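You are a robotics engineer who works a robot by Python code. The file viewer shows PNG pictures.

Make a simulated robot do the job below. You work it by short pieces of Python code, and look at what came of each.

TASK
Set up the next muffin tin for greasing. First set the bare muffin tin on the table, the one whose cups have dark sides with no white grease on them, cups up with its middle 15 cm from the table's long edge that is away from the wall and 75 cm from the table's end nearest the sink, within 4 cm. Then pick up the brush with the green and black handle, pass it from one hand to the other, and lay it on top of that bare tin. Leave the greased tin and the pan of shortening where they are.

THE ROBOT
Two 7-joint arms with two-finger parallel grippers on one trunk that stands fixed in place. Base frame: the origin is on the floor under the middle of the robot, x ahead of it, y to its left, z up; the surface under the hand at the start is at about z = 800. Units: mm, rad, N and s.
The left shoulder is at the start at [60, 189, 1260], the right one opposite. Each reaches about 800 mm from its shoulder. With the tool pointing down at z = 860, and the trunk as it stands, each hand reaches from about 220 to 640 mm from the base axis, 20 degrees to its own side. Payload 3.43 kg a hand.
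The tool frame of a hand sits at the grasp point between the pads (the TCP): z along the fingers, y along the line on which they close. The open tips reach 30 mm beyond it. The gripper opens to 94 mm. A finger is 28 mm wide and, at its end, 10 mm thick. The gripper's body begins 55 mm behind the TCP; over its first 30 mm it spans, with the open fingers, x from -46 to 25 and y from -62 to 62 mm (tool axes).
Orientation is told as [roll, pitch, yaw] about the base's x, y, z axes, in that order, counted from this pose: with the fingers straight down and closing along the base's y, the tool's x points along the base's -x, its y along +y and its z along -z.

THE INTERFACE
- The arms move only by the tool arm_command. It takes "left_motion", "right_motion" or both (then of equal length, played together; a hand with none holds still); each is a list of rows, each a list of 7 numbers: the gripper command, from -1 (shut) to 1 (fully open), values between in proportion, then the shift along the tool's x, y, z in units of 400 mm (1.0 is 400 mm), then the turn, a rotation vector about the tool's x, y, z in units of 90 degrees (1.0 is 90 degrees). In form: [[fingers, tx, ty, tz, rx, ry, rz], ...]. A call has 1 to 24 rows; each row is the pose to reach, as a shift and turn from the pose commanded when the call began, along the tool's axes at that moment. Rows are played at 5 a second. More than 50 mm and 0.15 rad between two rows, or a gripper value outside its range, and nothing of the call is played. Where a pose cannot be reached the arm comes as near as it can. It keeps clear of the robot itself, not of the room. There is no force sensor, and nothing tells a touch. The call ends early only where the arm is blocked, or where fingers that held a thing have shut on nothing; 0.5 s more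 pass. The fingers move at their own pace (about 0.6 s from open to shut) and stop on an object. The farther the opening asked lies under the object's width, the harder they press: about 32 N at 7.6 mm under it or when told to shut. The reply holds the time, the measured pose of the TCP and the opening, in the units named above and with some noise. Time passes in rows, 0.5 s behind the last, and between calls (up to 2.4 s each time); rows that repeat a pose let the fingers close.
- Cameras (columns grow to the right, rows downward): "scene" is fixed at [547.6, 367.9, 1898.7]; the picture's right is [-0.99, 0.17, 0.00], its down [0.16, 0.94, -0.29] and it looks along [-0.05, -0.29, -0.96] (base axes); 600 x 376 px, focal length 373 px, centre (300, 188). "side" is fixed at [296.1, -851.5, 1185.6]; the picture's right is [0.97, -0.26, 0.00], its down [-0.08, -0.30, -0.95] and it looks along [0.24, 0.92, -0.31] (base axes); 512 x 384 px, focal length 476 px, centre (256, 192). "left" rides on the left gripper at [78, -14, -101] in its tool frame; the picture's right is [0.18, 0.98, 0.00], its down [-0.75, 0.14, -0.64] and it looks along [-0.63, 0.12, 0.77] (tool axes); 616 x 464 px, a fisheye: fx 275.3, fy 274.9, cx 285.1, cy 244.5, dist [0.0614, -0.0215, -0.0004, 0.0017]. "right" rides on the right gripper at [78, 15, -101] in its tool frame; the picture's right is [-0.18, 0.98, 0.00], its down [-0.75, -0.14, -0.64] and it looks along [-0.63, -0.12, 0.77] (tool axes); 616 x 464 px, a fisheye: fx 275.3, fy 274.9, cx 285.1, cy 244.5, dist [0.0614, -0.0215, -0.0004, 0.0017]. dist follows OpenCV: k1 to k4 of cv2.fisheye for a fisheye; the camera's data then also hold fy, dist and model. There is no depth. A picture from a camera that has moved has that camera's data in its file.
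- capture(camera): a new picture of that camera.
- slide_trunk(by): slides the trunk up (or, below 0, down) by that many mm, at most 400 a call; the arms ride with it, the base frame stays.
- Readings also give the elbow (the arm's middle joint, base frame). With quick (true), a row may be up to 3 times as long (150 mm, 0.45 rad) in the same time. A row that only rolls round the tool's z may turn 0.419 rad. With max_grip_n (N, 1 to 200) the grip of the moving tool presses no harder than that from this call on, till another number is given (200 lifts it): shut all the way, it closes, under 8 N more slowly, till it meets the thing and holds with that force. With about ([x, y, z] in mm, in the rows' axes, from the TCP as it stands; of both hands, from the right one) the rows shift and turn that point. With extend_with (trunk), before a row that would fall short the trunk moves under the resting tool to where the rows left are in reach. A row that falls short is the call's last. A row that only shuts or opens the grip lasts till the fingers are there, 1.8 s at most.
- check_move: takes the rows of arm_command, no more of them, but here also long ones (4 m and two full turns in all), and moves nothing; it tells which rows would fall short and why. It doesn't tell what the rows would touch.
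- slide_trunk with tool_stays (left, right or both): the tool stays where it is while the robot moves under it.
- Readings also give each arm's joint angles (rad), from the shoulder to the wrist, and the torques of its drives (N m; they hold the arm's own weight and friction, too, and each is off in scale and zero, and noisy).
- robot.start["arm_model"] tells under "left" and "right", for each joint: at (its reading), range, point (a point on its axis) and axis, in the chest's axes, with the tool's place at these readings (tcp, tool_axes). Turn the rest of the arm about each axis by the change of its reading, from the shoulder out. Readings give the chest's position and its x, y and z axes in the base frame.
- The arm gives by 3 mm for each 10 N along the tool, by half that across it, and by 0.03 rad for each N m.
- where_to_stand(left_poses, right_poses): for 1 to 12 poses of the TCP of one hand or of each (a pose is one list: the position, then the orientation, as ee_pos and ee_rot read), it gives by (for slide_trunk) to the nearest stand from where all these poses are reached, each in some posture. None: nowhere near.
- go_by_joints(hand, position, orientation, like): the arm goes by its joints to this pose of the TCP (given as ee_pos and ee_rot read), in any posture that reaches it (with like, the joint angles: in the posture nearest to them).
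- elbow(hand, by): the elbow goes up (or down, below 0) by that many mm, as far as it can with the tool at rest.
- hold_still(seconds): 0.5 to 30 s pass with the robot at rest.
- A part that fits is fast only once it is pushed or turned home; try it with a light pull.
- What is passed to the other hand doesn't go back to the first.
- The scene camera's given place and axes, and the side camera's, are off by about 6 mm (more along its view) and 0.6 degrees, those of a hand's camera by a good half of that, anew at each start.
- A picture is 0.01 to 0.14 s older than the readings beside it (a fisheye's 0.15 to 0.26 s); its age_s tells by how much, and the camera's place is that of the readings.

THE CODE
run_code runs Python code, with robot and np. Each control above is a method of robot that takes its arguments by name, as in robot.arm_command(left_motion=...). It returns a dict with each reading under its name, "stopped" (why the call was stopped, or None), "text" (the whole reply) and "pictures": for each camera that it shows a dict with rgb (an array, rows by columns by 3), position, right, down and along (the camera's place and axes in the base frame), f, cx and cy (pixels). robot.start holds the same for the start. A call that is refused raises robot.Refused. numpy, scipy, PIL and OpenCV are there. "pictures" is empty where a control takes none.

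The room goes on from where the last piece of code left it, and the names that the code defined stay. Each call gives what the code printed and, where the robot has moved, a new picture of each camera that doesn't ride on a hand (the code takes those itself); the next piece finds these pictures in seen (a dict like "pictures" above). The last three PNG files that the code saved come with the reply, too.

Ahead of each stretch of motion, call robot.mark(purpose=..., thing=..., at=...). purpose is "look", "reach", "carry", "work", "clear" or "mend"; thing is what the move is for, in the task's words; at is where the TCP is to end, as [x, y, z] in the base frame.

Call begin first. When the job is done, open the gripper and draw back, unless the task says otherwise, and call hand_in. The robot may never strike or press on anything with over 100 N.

Request:
begin()

```text
The code runs in /workdir/runs/start0.
time_s: 0.0
left_ee_pos: [501.3, 140.7, 1094.3]
left_ee_rot: [0.0, 0.001, -0.001]
left_width: 94.2
left_joint angles: [-0.108, 0.675, 0.075, 1.649, 0.0, 0.74, 0.108]
left_joint torques: [0.3, -14.59, -7.24, -4.44, 0.19, 0.14, -0.04]
left_elbow: [291.6, 165.8, 1476.4]
right_ee_pos: [485.5, -208.1, 1026.5]
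right_ee_rot: [-0.002, 0.002, 0.001]
right_width: 94.0
right_joint angles: [0.047, 0.525, 0.611, 1.388, 0.0, 0.616, -0.047]
right_joint torques: [0.41, -14.06, -9.75, -2.36, -0.08, 0.05, -0.1]
right_elbow: [297.6, -199.8, 1431.2]
trunk travel left (down, up): [-832.0, 158.0]
chest position: [3.4, -0.5, 1259.5]
chest axes: [[1.0, -0.0002, -0.0022], [0.0002, 1.0, 0.0002], [0.0022, -0.0002, 1.0]]
at 0 s; pictures: scene, side
```

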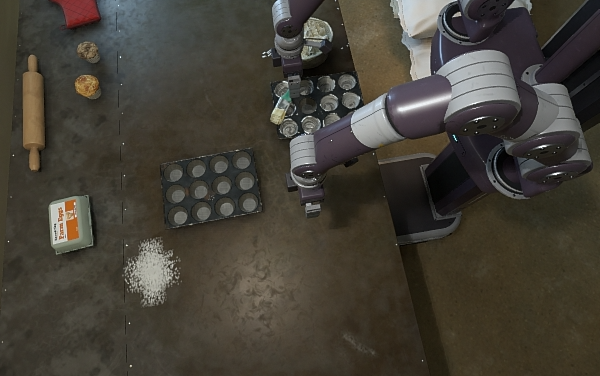

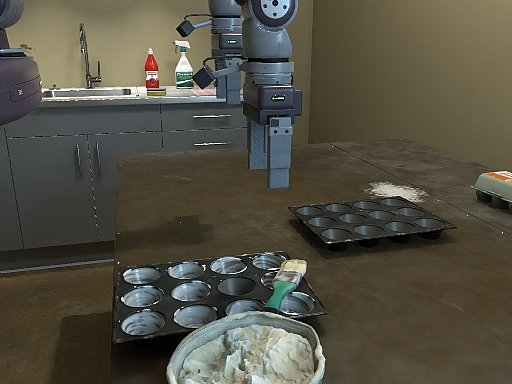

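```python
import cv2, json
from PIL import Image
print(robot.start.keys())
print(robot.start['arm_model'])
for k,p in robot.start['pictures'].items():
    print(k,{a:b for a,b in p.items() if a!='rgb'})
def save(name,rgb,s=1,box=None):
    im=rgb
    if box: im=im[box[1]:box[3],box[0]:box[2]]
    im=cv2.resize(im,None,fx=s,fy=s,interpolation=cv2.INTER_CUBIC)
    Image.fromarray(im).save(name)
P0=robot.start['pictures']
save('scene0.png',P0['scene']['rgb'],3)
L=robot.capture(camera='left');R=robot.capture(camera='right')
print(L['text'])
PL0=L['pictures']['left'];PR0=R['pictures']['right']
print({a:b for a,b in PL0.items() if a!='rgb'})
print({a:b for a,b in PR0.items() if a!='rgb'})
save('l0.png',PL0['rgb'],2);save('r0.png',PR0['rgb'],2)
```

```text
dict_keys(['stopped', 'text', 'time_s', 'left_ee_pos', 'left_ee_rot', 'left_width', 'left_joint angles', 'left_joint torques', 'left_elbow', 'right_ee_pos', 'right_ee_rot', 'right_width', 'right_joint angles', 'right_joint torques', 'right_elbow', 'trunk travel left (down, up)', 'chest position', 'chest axes', 'pictures', 'arm_model'])
{'left': {'at': [-0.10734, 0.67597, 0.07453, 1.64934, -0.00017, 0.74054, 0.10734], 'range': [[-2.25147, 2.25147], [-0.31416, 2.70526], [-0.45379, 1.65806], [0.03491, 2.56563], [-2.86234, 2.86234], [-2.00713, 0.95993], [-3.00197, 3.00197]], 'point': [[57.5, 189.1, -99.5], [57.3, 189.1, 0.5], [155.8, 178.5, 124.6], [288.4, 164.2, 217.3], [372.1, 155.1, 177.1], [495.9, 141.8, 41.8], [496.1, 141.8, -28.2]], 'axis': [[-0.0022, 0.0002, 1.0], [0.1072, 0.9942, 0.0], [0.1072, 0.9942, 0.0], [0.1072, 0.9942, 0.0], [-0.6733, 0.0726, 0.7358], [0.1074, 0.9942, 0.0002], [-0.0034, 0.0002, 1.0]], 'slides': [False, False, False, False, False, False, False], 'tcp': [496.6, 141.8, -163.2], 'tool_axes': [[-1.0, 0.0002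, -0.0034], [0.0002, 1.0, -0.0002], [0.0034, -0.0002, -1.0]]}, 'right': {'at': [0.04695, 0.52552, 0.61087, 1.38719, 0.0, 0.6168, -0.04677], 'range': [[-2.25147, 2.25147], [-0.31416, 2.70526], [-0.45379, 1.65806], [0.03491, 2.56563], [-2.86234, 2.86234], [-2.00713, 0.95993], [-3.00197, 3.00197]], 'point': [[57.5, -188.6, -99.4], [57.3, -188.6, 0.6], [136.5, -192.3, 138.1], [294.9, -199.7, 173.8], [373.3, -203.4, 123.5], [480.1, -208.4, -26.2], [480.3, -208.4, -96.2]], 'axis': [[0.0022, -0.0002, -1.0], [0.0469, 0.9989, -0.0001], [0.0469, 0.9989, -0.0001], [0.0469, 0.9989, -0.0001], [0.5805, -0.0273, -0.8138], [0.0469, 0.9989, -0.0001], [0.0034, -0.0003, -1.0]], 'slides': [False, False, False, False, False, False, False], 'tcp': [480.8, -208.5, -231.2], 'tool_axes': [[-1.0, 0.0, -0.0034], [0.0001, 1.0, -0.0003], [0.0034, -0.0003, -1.0]]}}
scene {'position': array([ 547.6,  367.9, 1898.7]), 'right': array([-0.9856,  0.1691,  0.    ]), 'down': array([ 0.1618,  0.9427, -0.2918]), 'along': array([-0.0493, -0.2876, -0.9565]), 'f': 372.7, 'cx': 300.0, 'cy': 188.0, 'age_s': 0.103}
right {'position': array([ 408.9, -195.3, 1128.1]), 'right': array([0.1849, 0.9828, 0.001 ]), 'down': array([ 0.7546, -0.1425,  0.6406]), 'along': array([ 0.6297, -0.1176, -0.7679]), 'f': 275.3, 'cx': 285.1, 'cy': 244.5, 'fy': 274.9, 'dist': array([ 0.0614, -0.0215, -0.0004,  0.0017]), 'model': 'fisheye', 'age_s': 0.183}
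left {'position': array([ 423.8,  126.3, 1195. ]), 'right': array([-1.838e-01,  9.830e-01,  5.000e-04]), 'down': array([0.756 , 0.1411, 0.6392]), 'along': array([ 0.6283,  0.1179, -0.769 ]), 'f': 275.3, 'cx': 285.1, 'cy': 244.5, 'fy': 274.9, 'dist': array([ 0.0614, -0.0215, -0.0004,  0.0017]), 'model': 'fisheye', 'age_s': 0.236}
side {'position': array([ 296.1, -851.5, 1185.6]), 'right': array([ 0.9665, -0.2568,  0.    ]), 'down': array([-0.0796, -0.2995, -0.9508]), 'along': array([ 0.2442,  0.9189, -0.3099]), 'f': 475.8, 'cx': 256.0, 'cy': 192.0, 'age_s': 0.05}
taken
{'position': array([ 423.8,  126.3, 1195. ]), 'right': array([-1.838e-01,  9.830e-01,  5.000e-04]), 'down': array([0.756 , 0.1411, 0.6392]), 'along': array([ 0.6283,  0.1179, -0.769 ]), 'f': 275.3, 'cx': 285.1, 'cy': 244.5, 'fy': 274.9, 'dist': array([ 0.0614, -0.0215, -0.0004,  0.0017]), 'model': 'fisheye', 'age_s': 0.236}
{'position': array([ 408.9, -195.3, 1128.1]), 'right': array([0.1849, 0.9828, 0.001 ]), 'down': array([ 0.7546, -0.1425,  0.6406]), 'along': array([ 0.6297, -0.1176, -0.7679]), 'f': 275.3, 'cx': 285.1, 'cy': 244.5, 'fy': 274.9, 'dist': array([ 0.0614, -0.0215, -0.0004,  0.0017]), 'model': 'fisheye', 'age_s': 0.183}
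at 0 s; pictures: scene0.png, l0.png, r0.png
```

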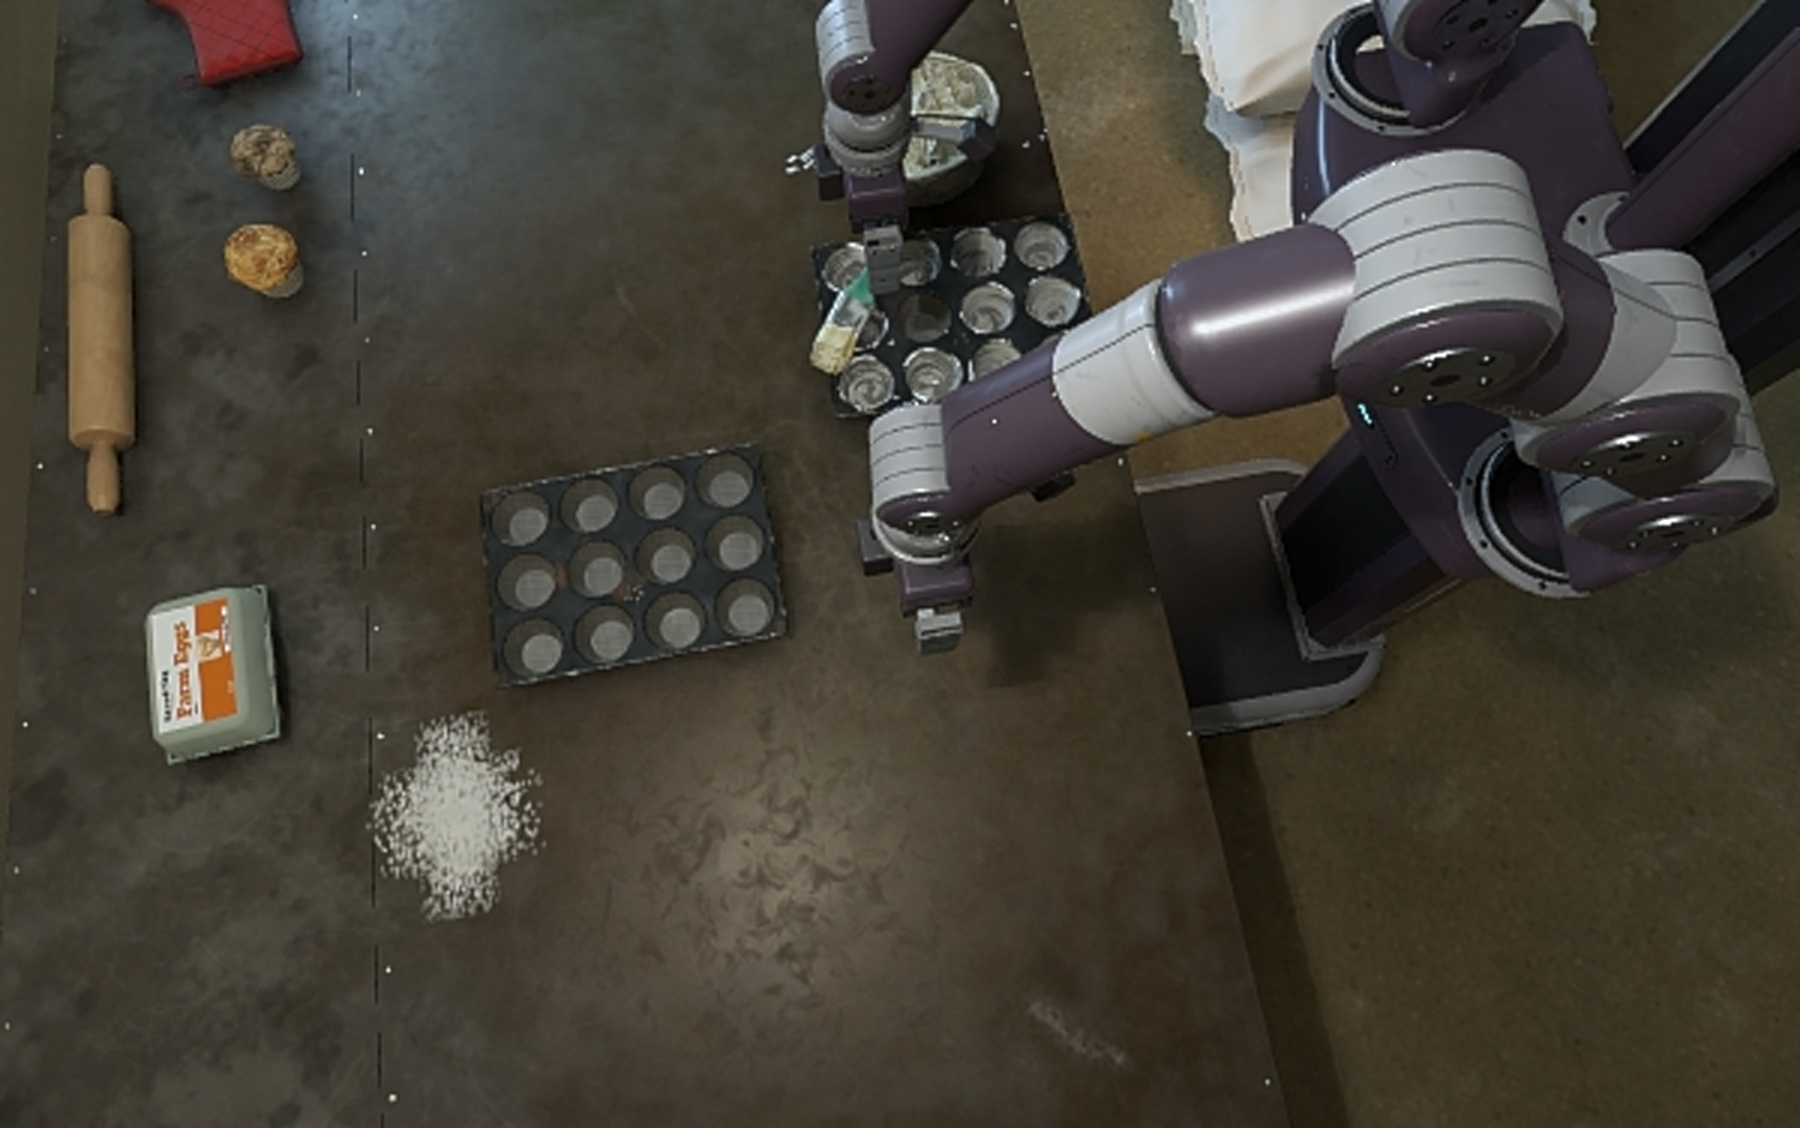

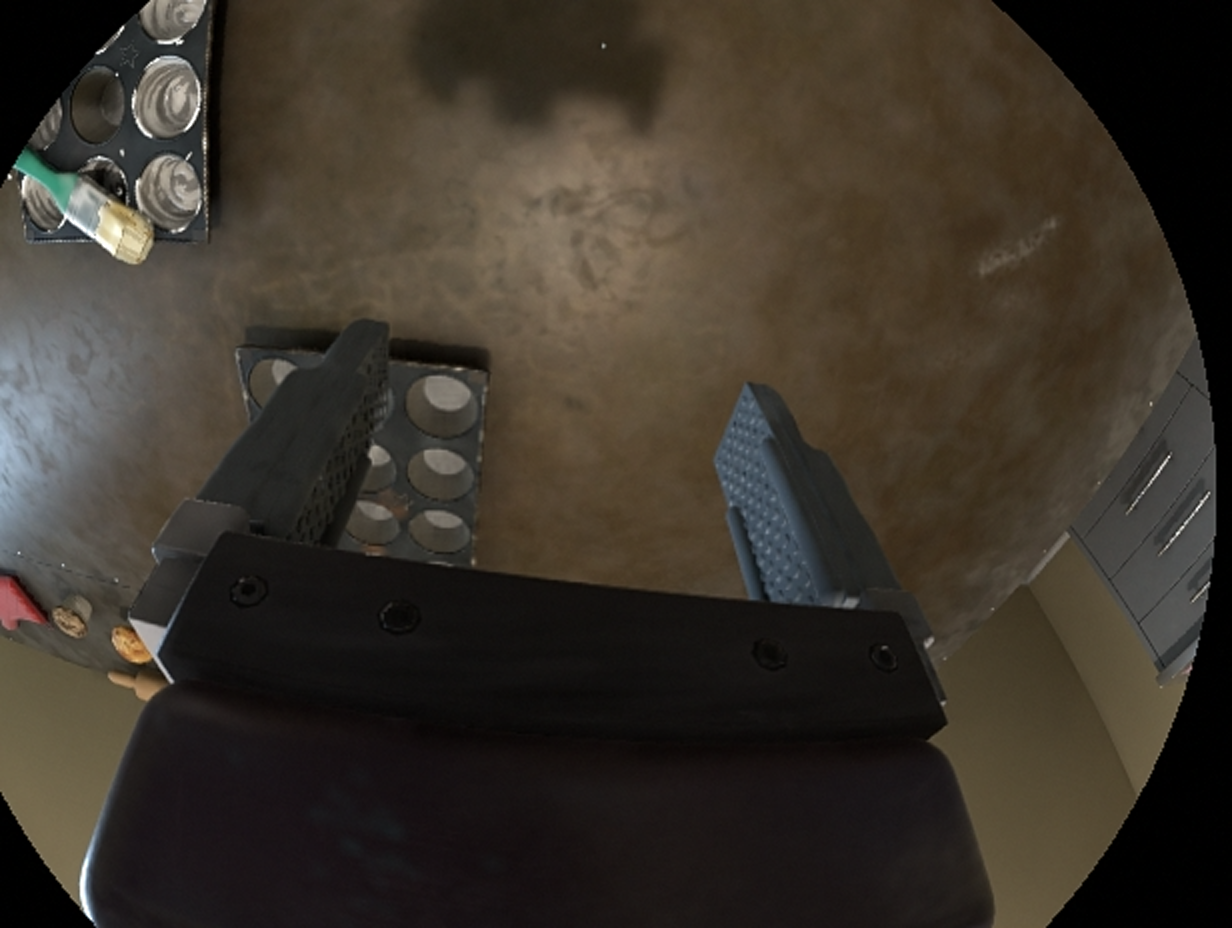

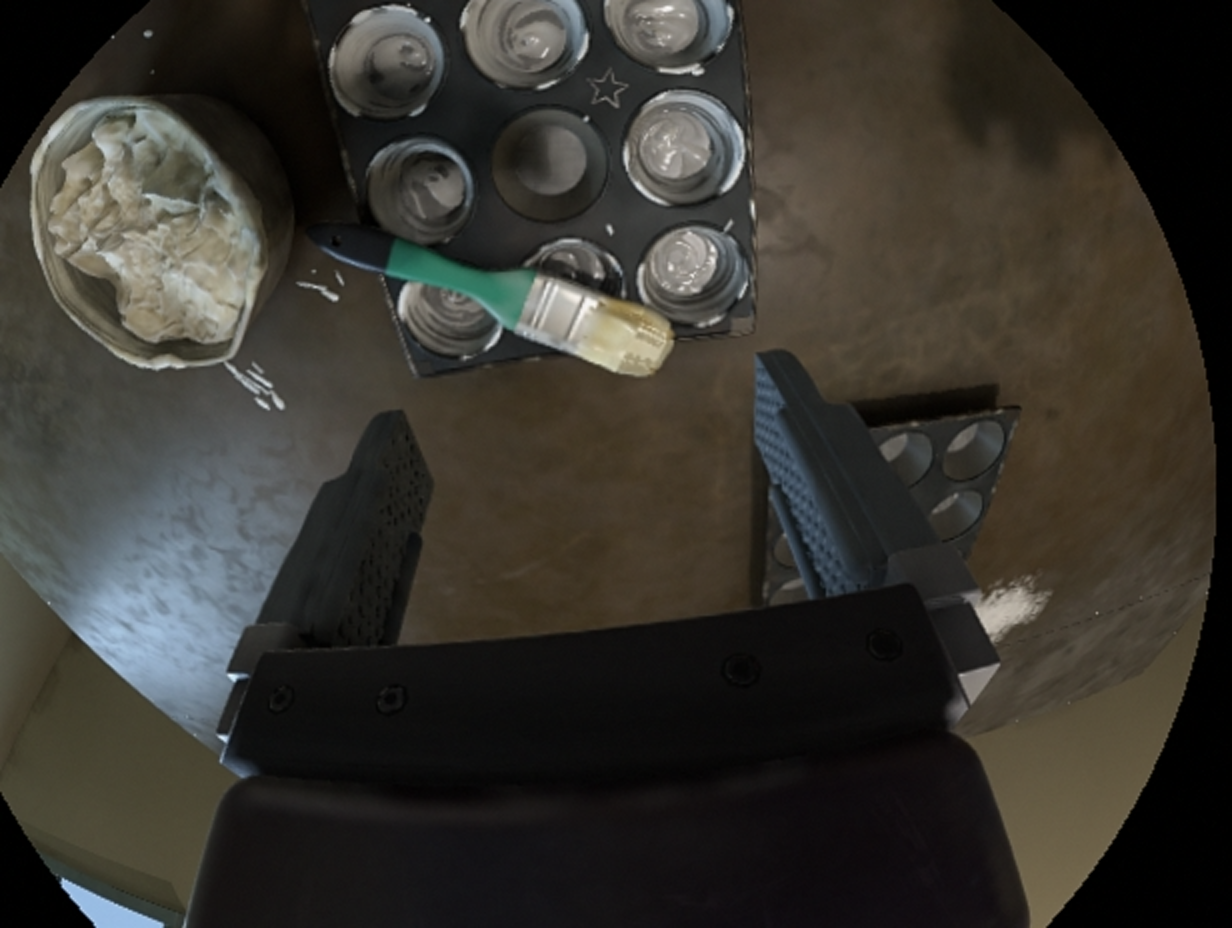

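```python
def ray(p,u,v):
    if p.get('model')=='fisheye':
        K=np.array([[p['f'],0,p['cx']],[0,p['fy'],p['cy']],[0,0,1.]])
        xd=(u-p['cx'])/p['f']; yd=(v-p['cy'])/p['fy']; td=np.hypot(xd,yd); k=p['dist']
        t=td
        for i in range(30):
            f=t*(1+k[0]*t**2+k[1]*t**4+k[2]*t**6+k[3]*t**8)-td
            df=1+3*k[0]*t**2+5*k[1]*t**4+7*k[2]*t**6+9*k[3]*t**8
            t-=f/df
        d=np.array([np.sin(t)*xd/max(td,1e-9),np.sin(t)*yd/max(td,1e-9),np.cos(t)])
    else:
        d=np.array([(u-p['cx'])/p['f'],(v-p['cy'])/p['f'],1.])
    w=d[0]*np.array(p['right'])+d[1]*np.array(p['down'])+d[2]*np.array(p['along'])
    return np.array(p['position'],float),w/np.linalg.norm(w)
def onz(p,u,v,z):
    o,d=ray(p,u,v); return o+d*(z-o[2])/d[2]
def proj(p,X):
    X=np.asarray(X,float); d=X-np.array(p['position'])
    x=d@np.array(p['right']);y=d@np.array(p['down']);z=d@np.array(p['along'])
    if p.get('model')=='fisheye':
        r=np.hypot(x,y);t=np.arctan2(r,z);k=p['dist']
        td=t*(1+k[0]*t**2+k[1]*t**4+k[2]*t**6+k[3]*t**8)
        return np.stack([p['cx']+p['f']*td*x/np.maximum(r,1e-9),p['cy']+p['fy']*td*y/np.maximum(r,1e-9)],-1)
    return np.stack([p['cx']+p['f']*x/z,p['cy']+p['f']*y/z],-1)
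def tri(obs):
    A=np.zeros((3,3));b=np.zeros(3);rs=[ray(*o) for o in obs]
    for o,d in rs:
        M=np.eye(3)-np.outer(d,d);A+=M;b+=M@o
    X=np.linalg.solve(A,b)
    return X,[round(float(np.linalg.norm(np.cross(X-o,d))),1) for o,d in rs]
def zoom(name,rgb,box,s,gain=1.0,step=10,gamma=1.0):
    im=rgb[box[1]:box[3],box[0]:box[2]].astype(float)
    im=np.clip(255*(im*gain/255)**gamma,0,255).astype(np.uint8)
    im=cv2.resize(im,None,fx=s,fy=s,interpolation=cv2.INTER_CUBIC).copy()
    for u in range((box[0]//step+1)*step,box[2],step):
        x=int((u-box[0]+0.5)*s);cv2.line(im,(x,0),(x,8),(255,255,0),1);cv2.putText(im,str(u),(x-12,20),0,0.4,(255,255,0),1)
    for v in range((box[1]//step+1)*step,box[3],step):
        y=int((v-box[1]+0.5)*s);cv2.line(im,(0,y),(8,y),(255,255,0),1);cv2.putText(im,str(v),(10,y+4),0,0.4,(255,255,0),1)
    Image.fromarray(im).save(name)
    return im
def ortho(name,p,z,xr,yr,s=2,gain=1.0,grid=50,gamma=1.0):
    # up = +x, left = +y
    xs=np.arange(xr[1],xr[0],-1/s); ys=np.arange(yr[1],yr[0],-1/s)
    Y,X=np.meshgrid(ys,xs); uv=proj(p,np.stack([X,Y,np.full_like(X,z)],-1)).astype(np.float32)
    im=cv2.remap(p['rgb'],uv[...,0],uv[...,1],cv2.INTER_CUBIC)
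    im=np.clip(255*(im*gain/255.)**gamma,0,255).astype(np.uint8)
    ov=im.copy()
    for x in range(int(np.ceil(xr[0]/grid))*grid,int(xr[1]),grid):
        r=int((xr[1]-x)*s);cv2.line(ov,(0,r),(im.shape[1],r),(0,255,255),1);cv2.putText(im,str(x),(2,r-2),0,0.45,(255,255,0),1);cv2.putText(ov,str(x),(2,r-2),0,0.45,(255,255,0),1)
    for y in range(int(np.ceil(yr[0]/grid))*grid,int(yr[1]),grid):
        c=int((yr[1]-y)*s);cv2.line(ov,(c,0),(c,im.shape[0]),(0,255,255),1);cv2.putText(im,str(y),(c+2,12),0,0.45,(255,255,0),1);cv2.putText(ov,str(y),(c+2,12),0,0.45,(255,255,0),1)
    im=cv2.addWeighted(im,0.75,ov,0.25,0)
    Image.fromarray(im).save(name)
    return im
zoom('side0.png',P0['side']['rgb'],(0,0,512,384),3,step=20,gamma=0.8)
zoom('side1.png',P0['side']['rgb'],(270,180,470,270),8,gamma=0.7)
zoom('sc1.png',P0['scene']['rgb'],(150,135,280,240),10,gamma=0.7)
```

```text
at 0 s; pictures: side0.png, side1.png, sc1.png
```

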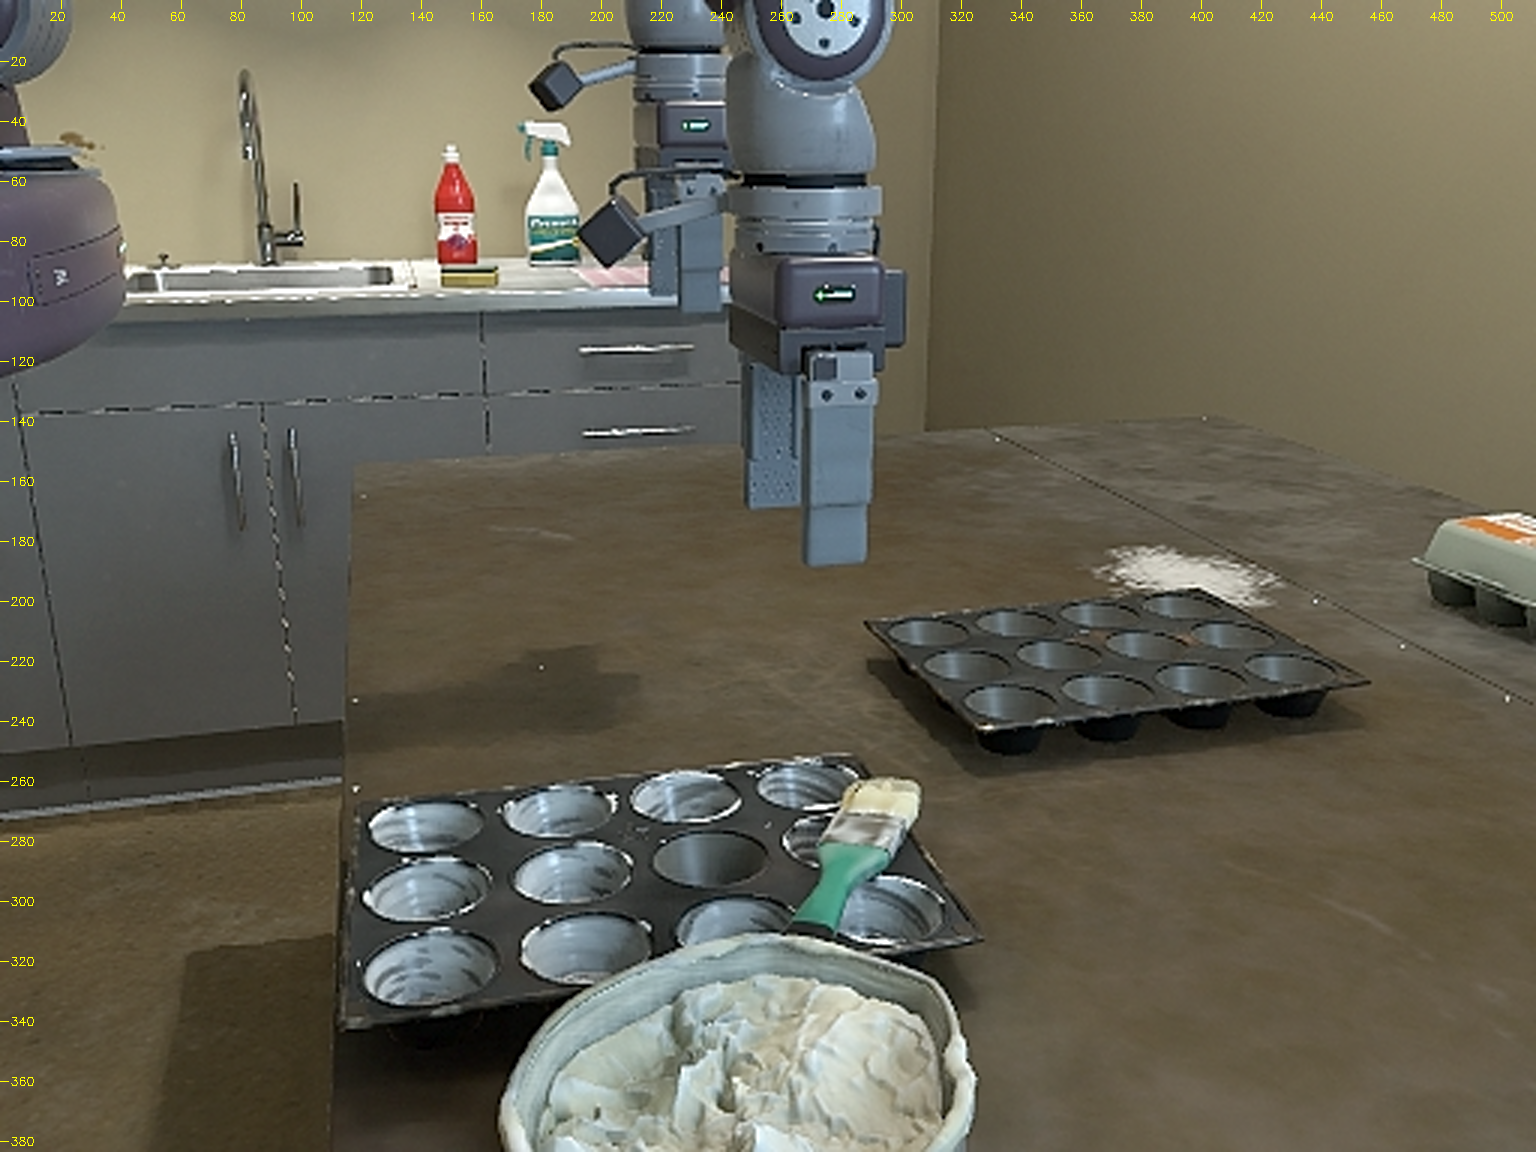

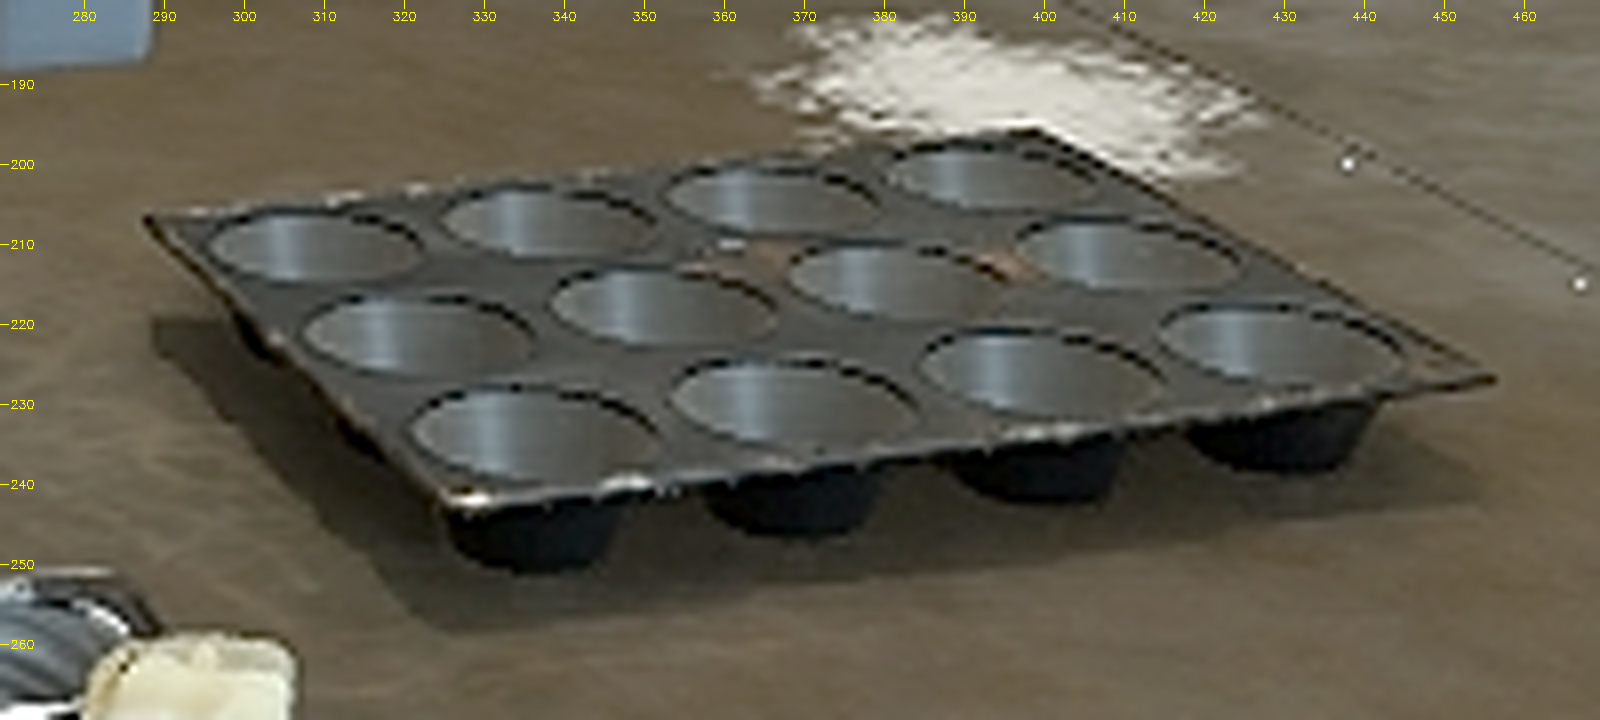

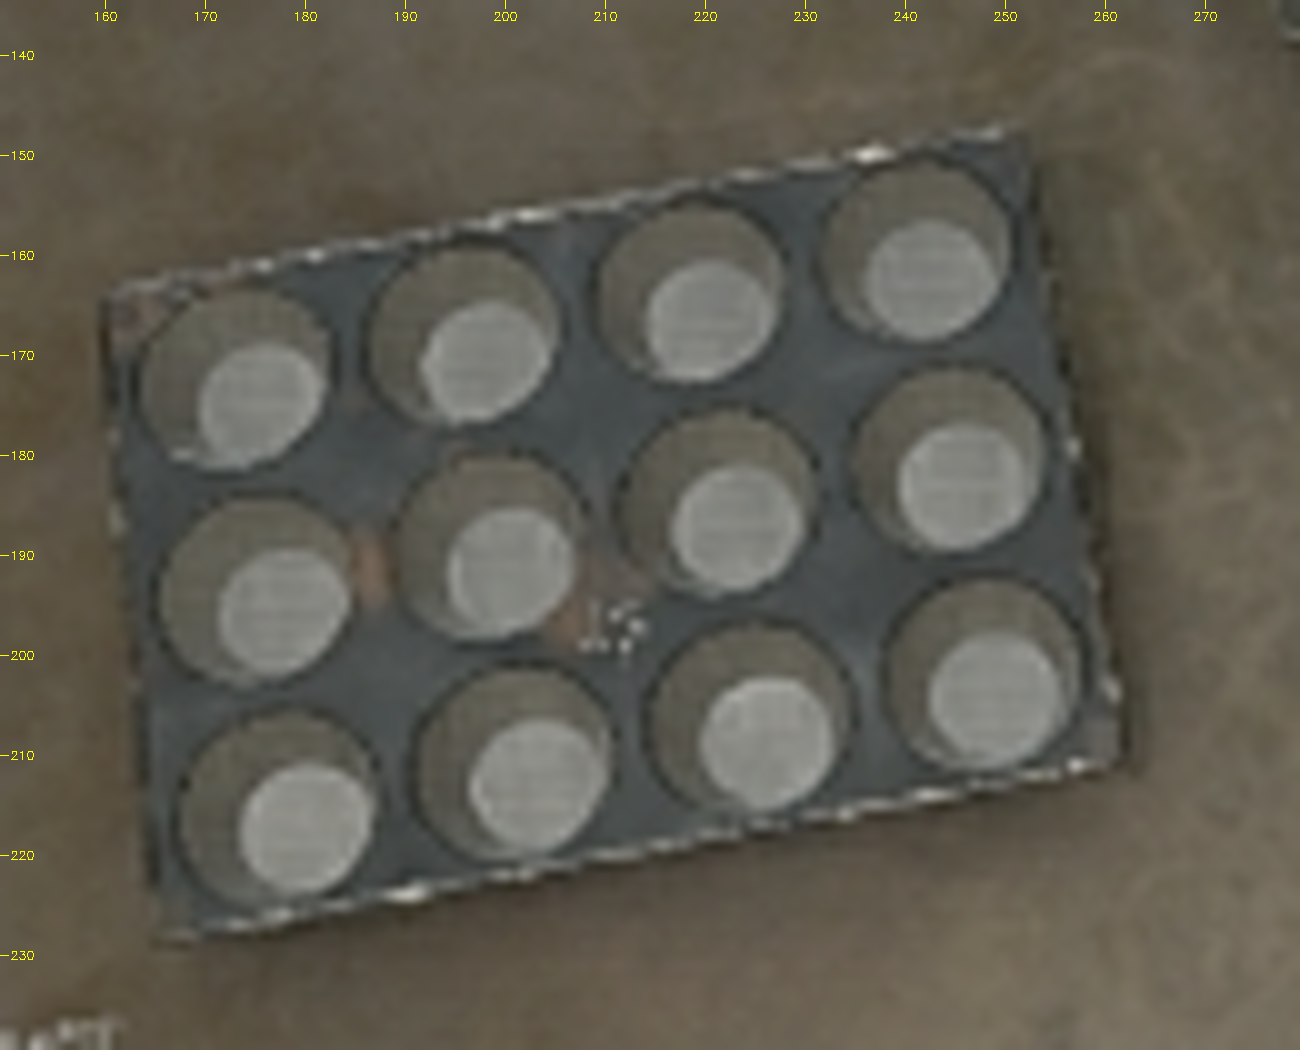

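```python
S=P0['scene'];D=P0['side']
np.set_printoptions(precision=1,suppress=True)
for n,o in {'NL':[(S,262,211),(D,287.5,206.5),(PL0,244,185.5),(PR0,509.5,203.5)],'NR':[(S,252.5,147),(D,325.5,243),(PL0,118,174)],'FR':[(S,159.5,164),(D,456.5,227)],'FL':[(S,165,228.5),(D,399,195.5)]}.items():
    print(n,tri(o))
print('table side')
for uv in [(118,154),(160,152),(240,148),(330,142.5),(407,139),(116,200),(114.5,240),(110,380),(490,167)]:
    print(uv,onz(D,*uv,800))
print('table scene')
for uv in [(338,0),(356,70),(378,160),(399,245),(429,374),(19,0),(0,300),(116.5,10),(127,370)]:
    print(uv,onz(S,*uv,800))
ortho('oL.png',PL0,800,(100,1400),(-400,1200),1,gamma=0.7,grid=100)
zoom('lz.png',PL0['rgb'],(440,140,616,360),6,gamma=0.7)
ortho('oS.png',S,800,(100,1500),(-700,700),1,gamma=0.7,grid=100)
```

```text
NL (array([621.1,  99.2, 832.5]), [6.6, 7.3, 2.5, 11.1])
NR (array([ 623. , -108.6,  827.5]), [7.8, 2.9, 6.6])
FR (array([ 905.9, -104.6,  825.5]), [1.5, 1.5])
FL (array([901.1, 100.2, 826.2]), [0.5, 0.5])
table side
(118, 154) [247.  825.1 800. ]
(160, 152) [389.8 818.4 800. ]
(240, 148) [676.6 807.9 800. ]
(330, 142.5) [1032.3  811.9  800. ]
(407, 139) [1354.3  794.5  800. ]
(116, 200) [247.  319.2 800. ]
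(114.5, 240) [247.4  65.5 800. ]
(110, 380) [ 249.  -356.9  800. ]
(490, 167) [1369.7  347.6  800. ]
table scene
(338, 0) [ 233.4 -644.7  800. ]
(356, 70) [ 231.5 -345.   800. ]
(378, 160) [232.9 -11.9 800. ]
(399, 245) [233.3 259.8 800. ]
(429, 374) [238.9 608.5 800. ]
(19, 0) [1378.7 -841.2  800. ]
(0, 300) [1381.6  220.1  800. ]
(116.5, 10) [1029.9 -736.1  800. ]
(127, 370) [1034.7  462.1  800. ]
at 0 s; pictures: oL.png, lz.png, oS.png
```

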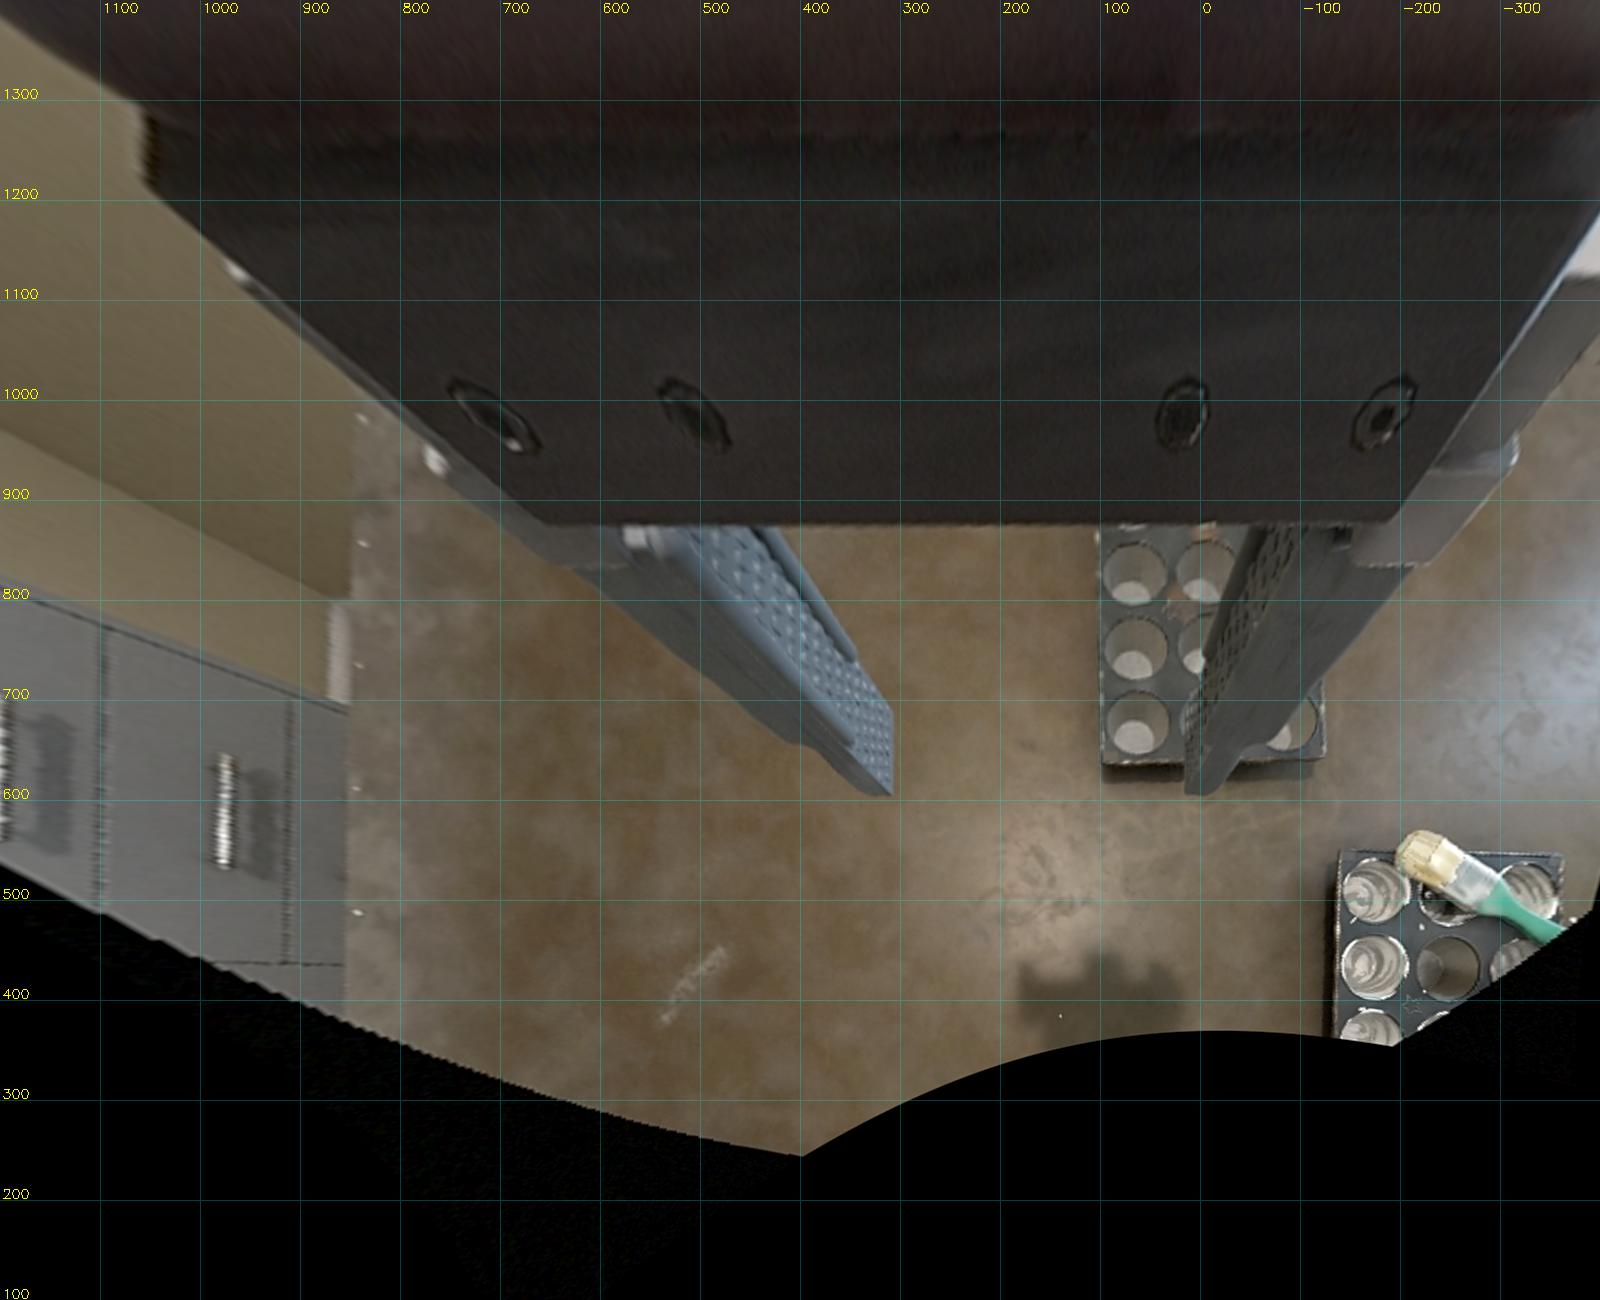

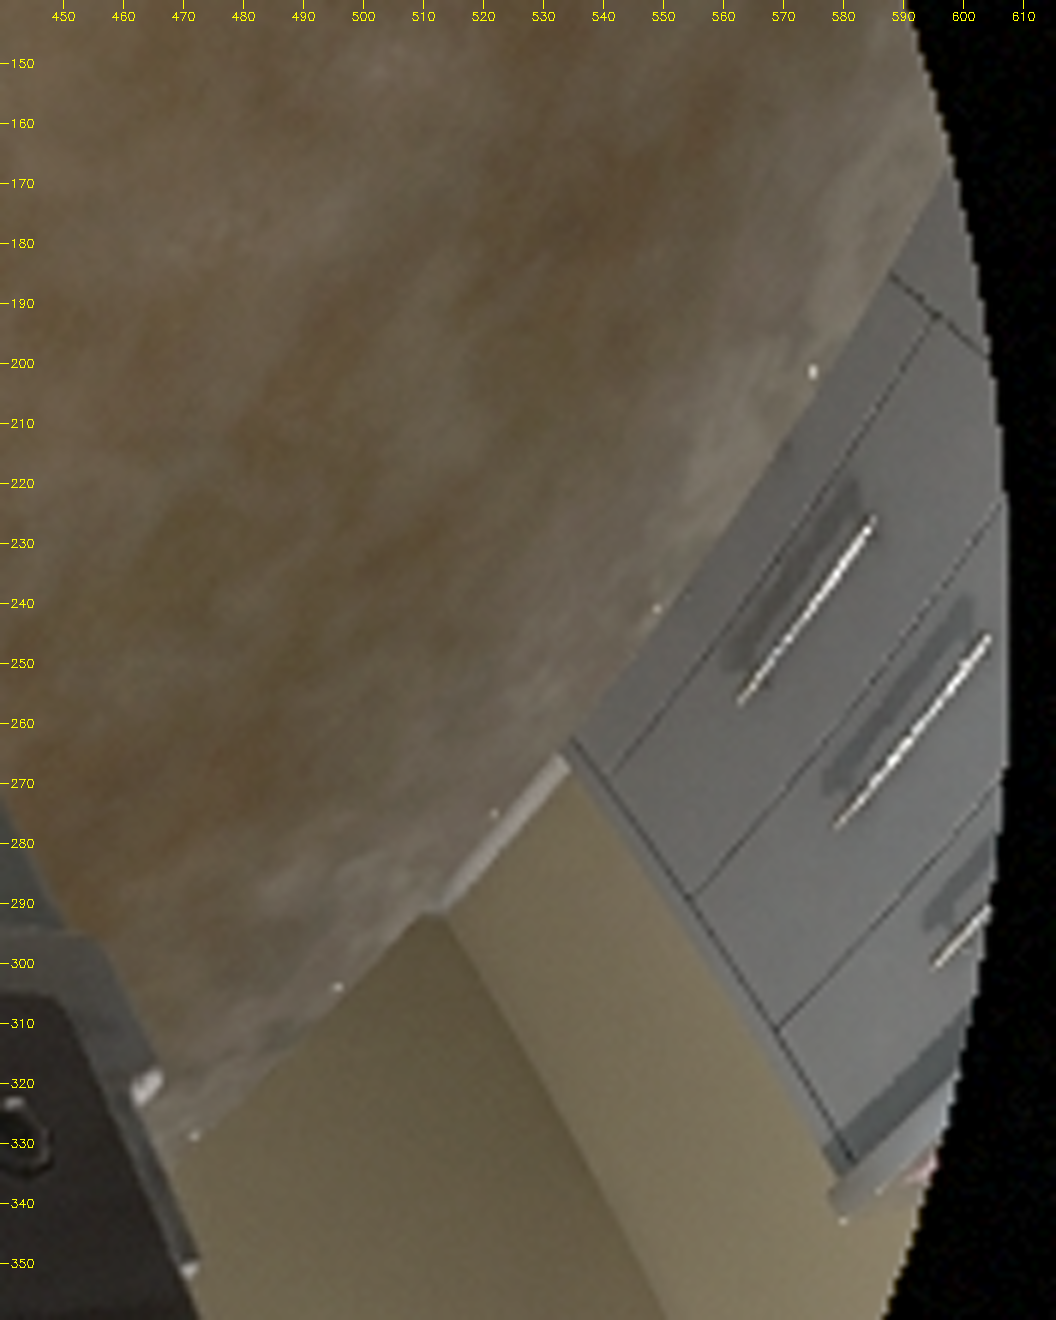

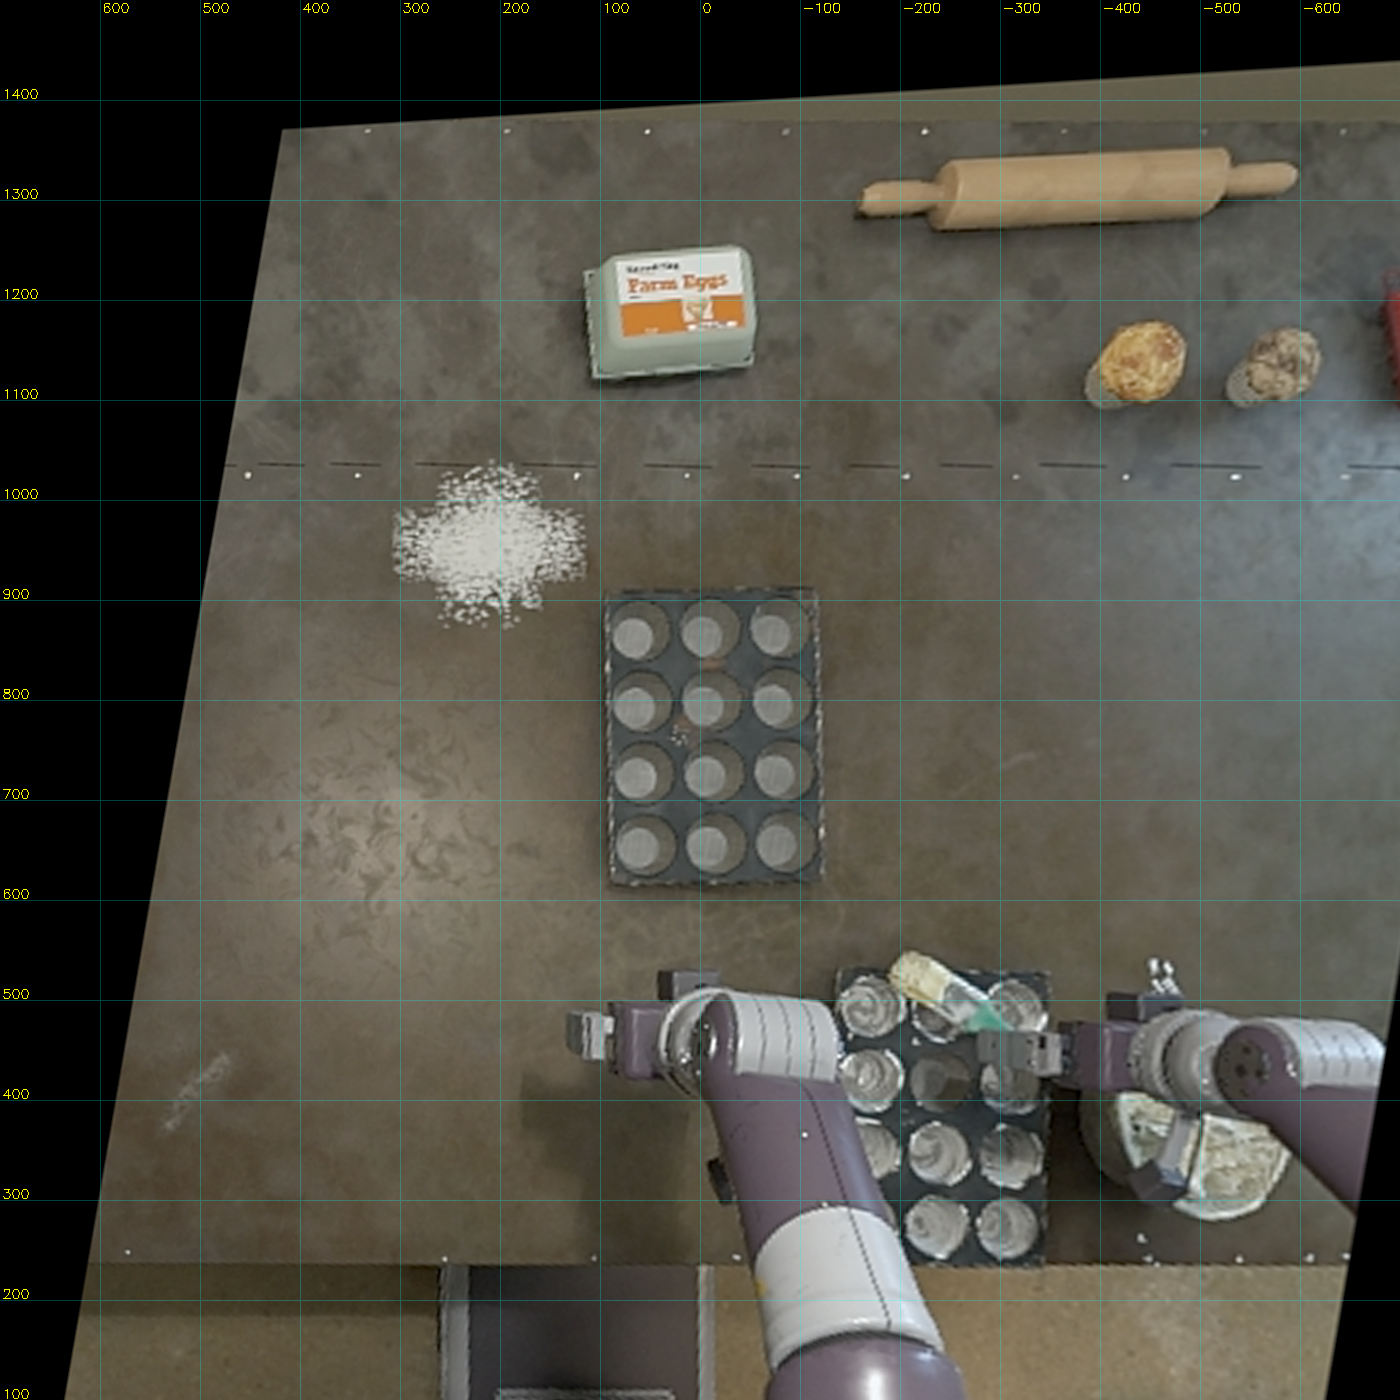

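```python
zoom('a.png',PL0['rgb'],(0,0,260,300),5,gamma=0.7)
zoom('b.png',PR0['rgb'],(130,0,530,280),4,gamma=0.7)
zoom('c.png',S['rgb'],(250,40,380,150),10,gamma=0.7)
```

```text
at 0 s; pictures: a.png, b.png, c.png
```

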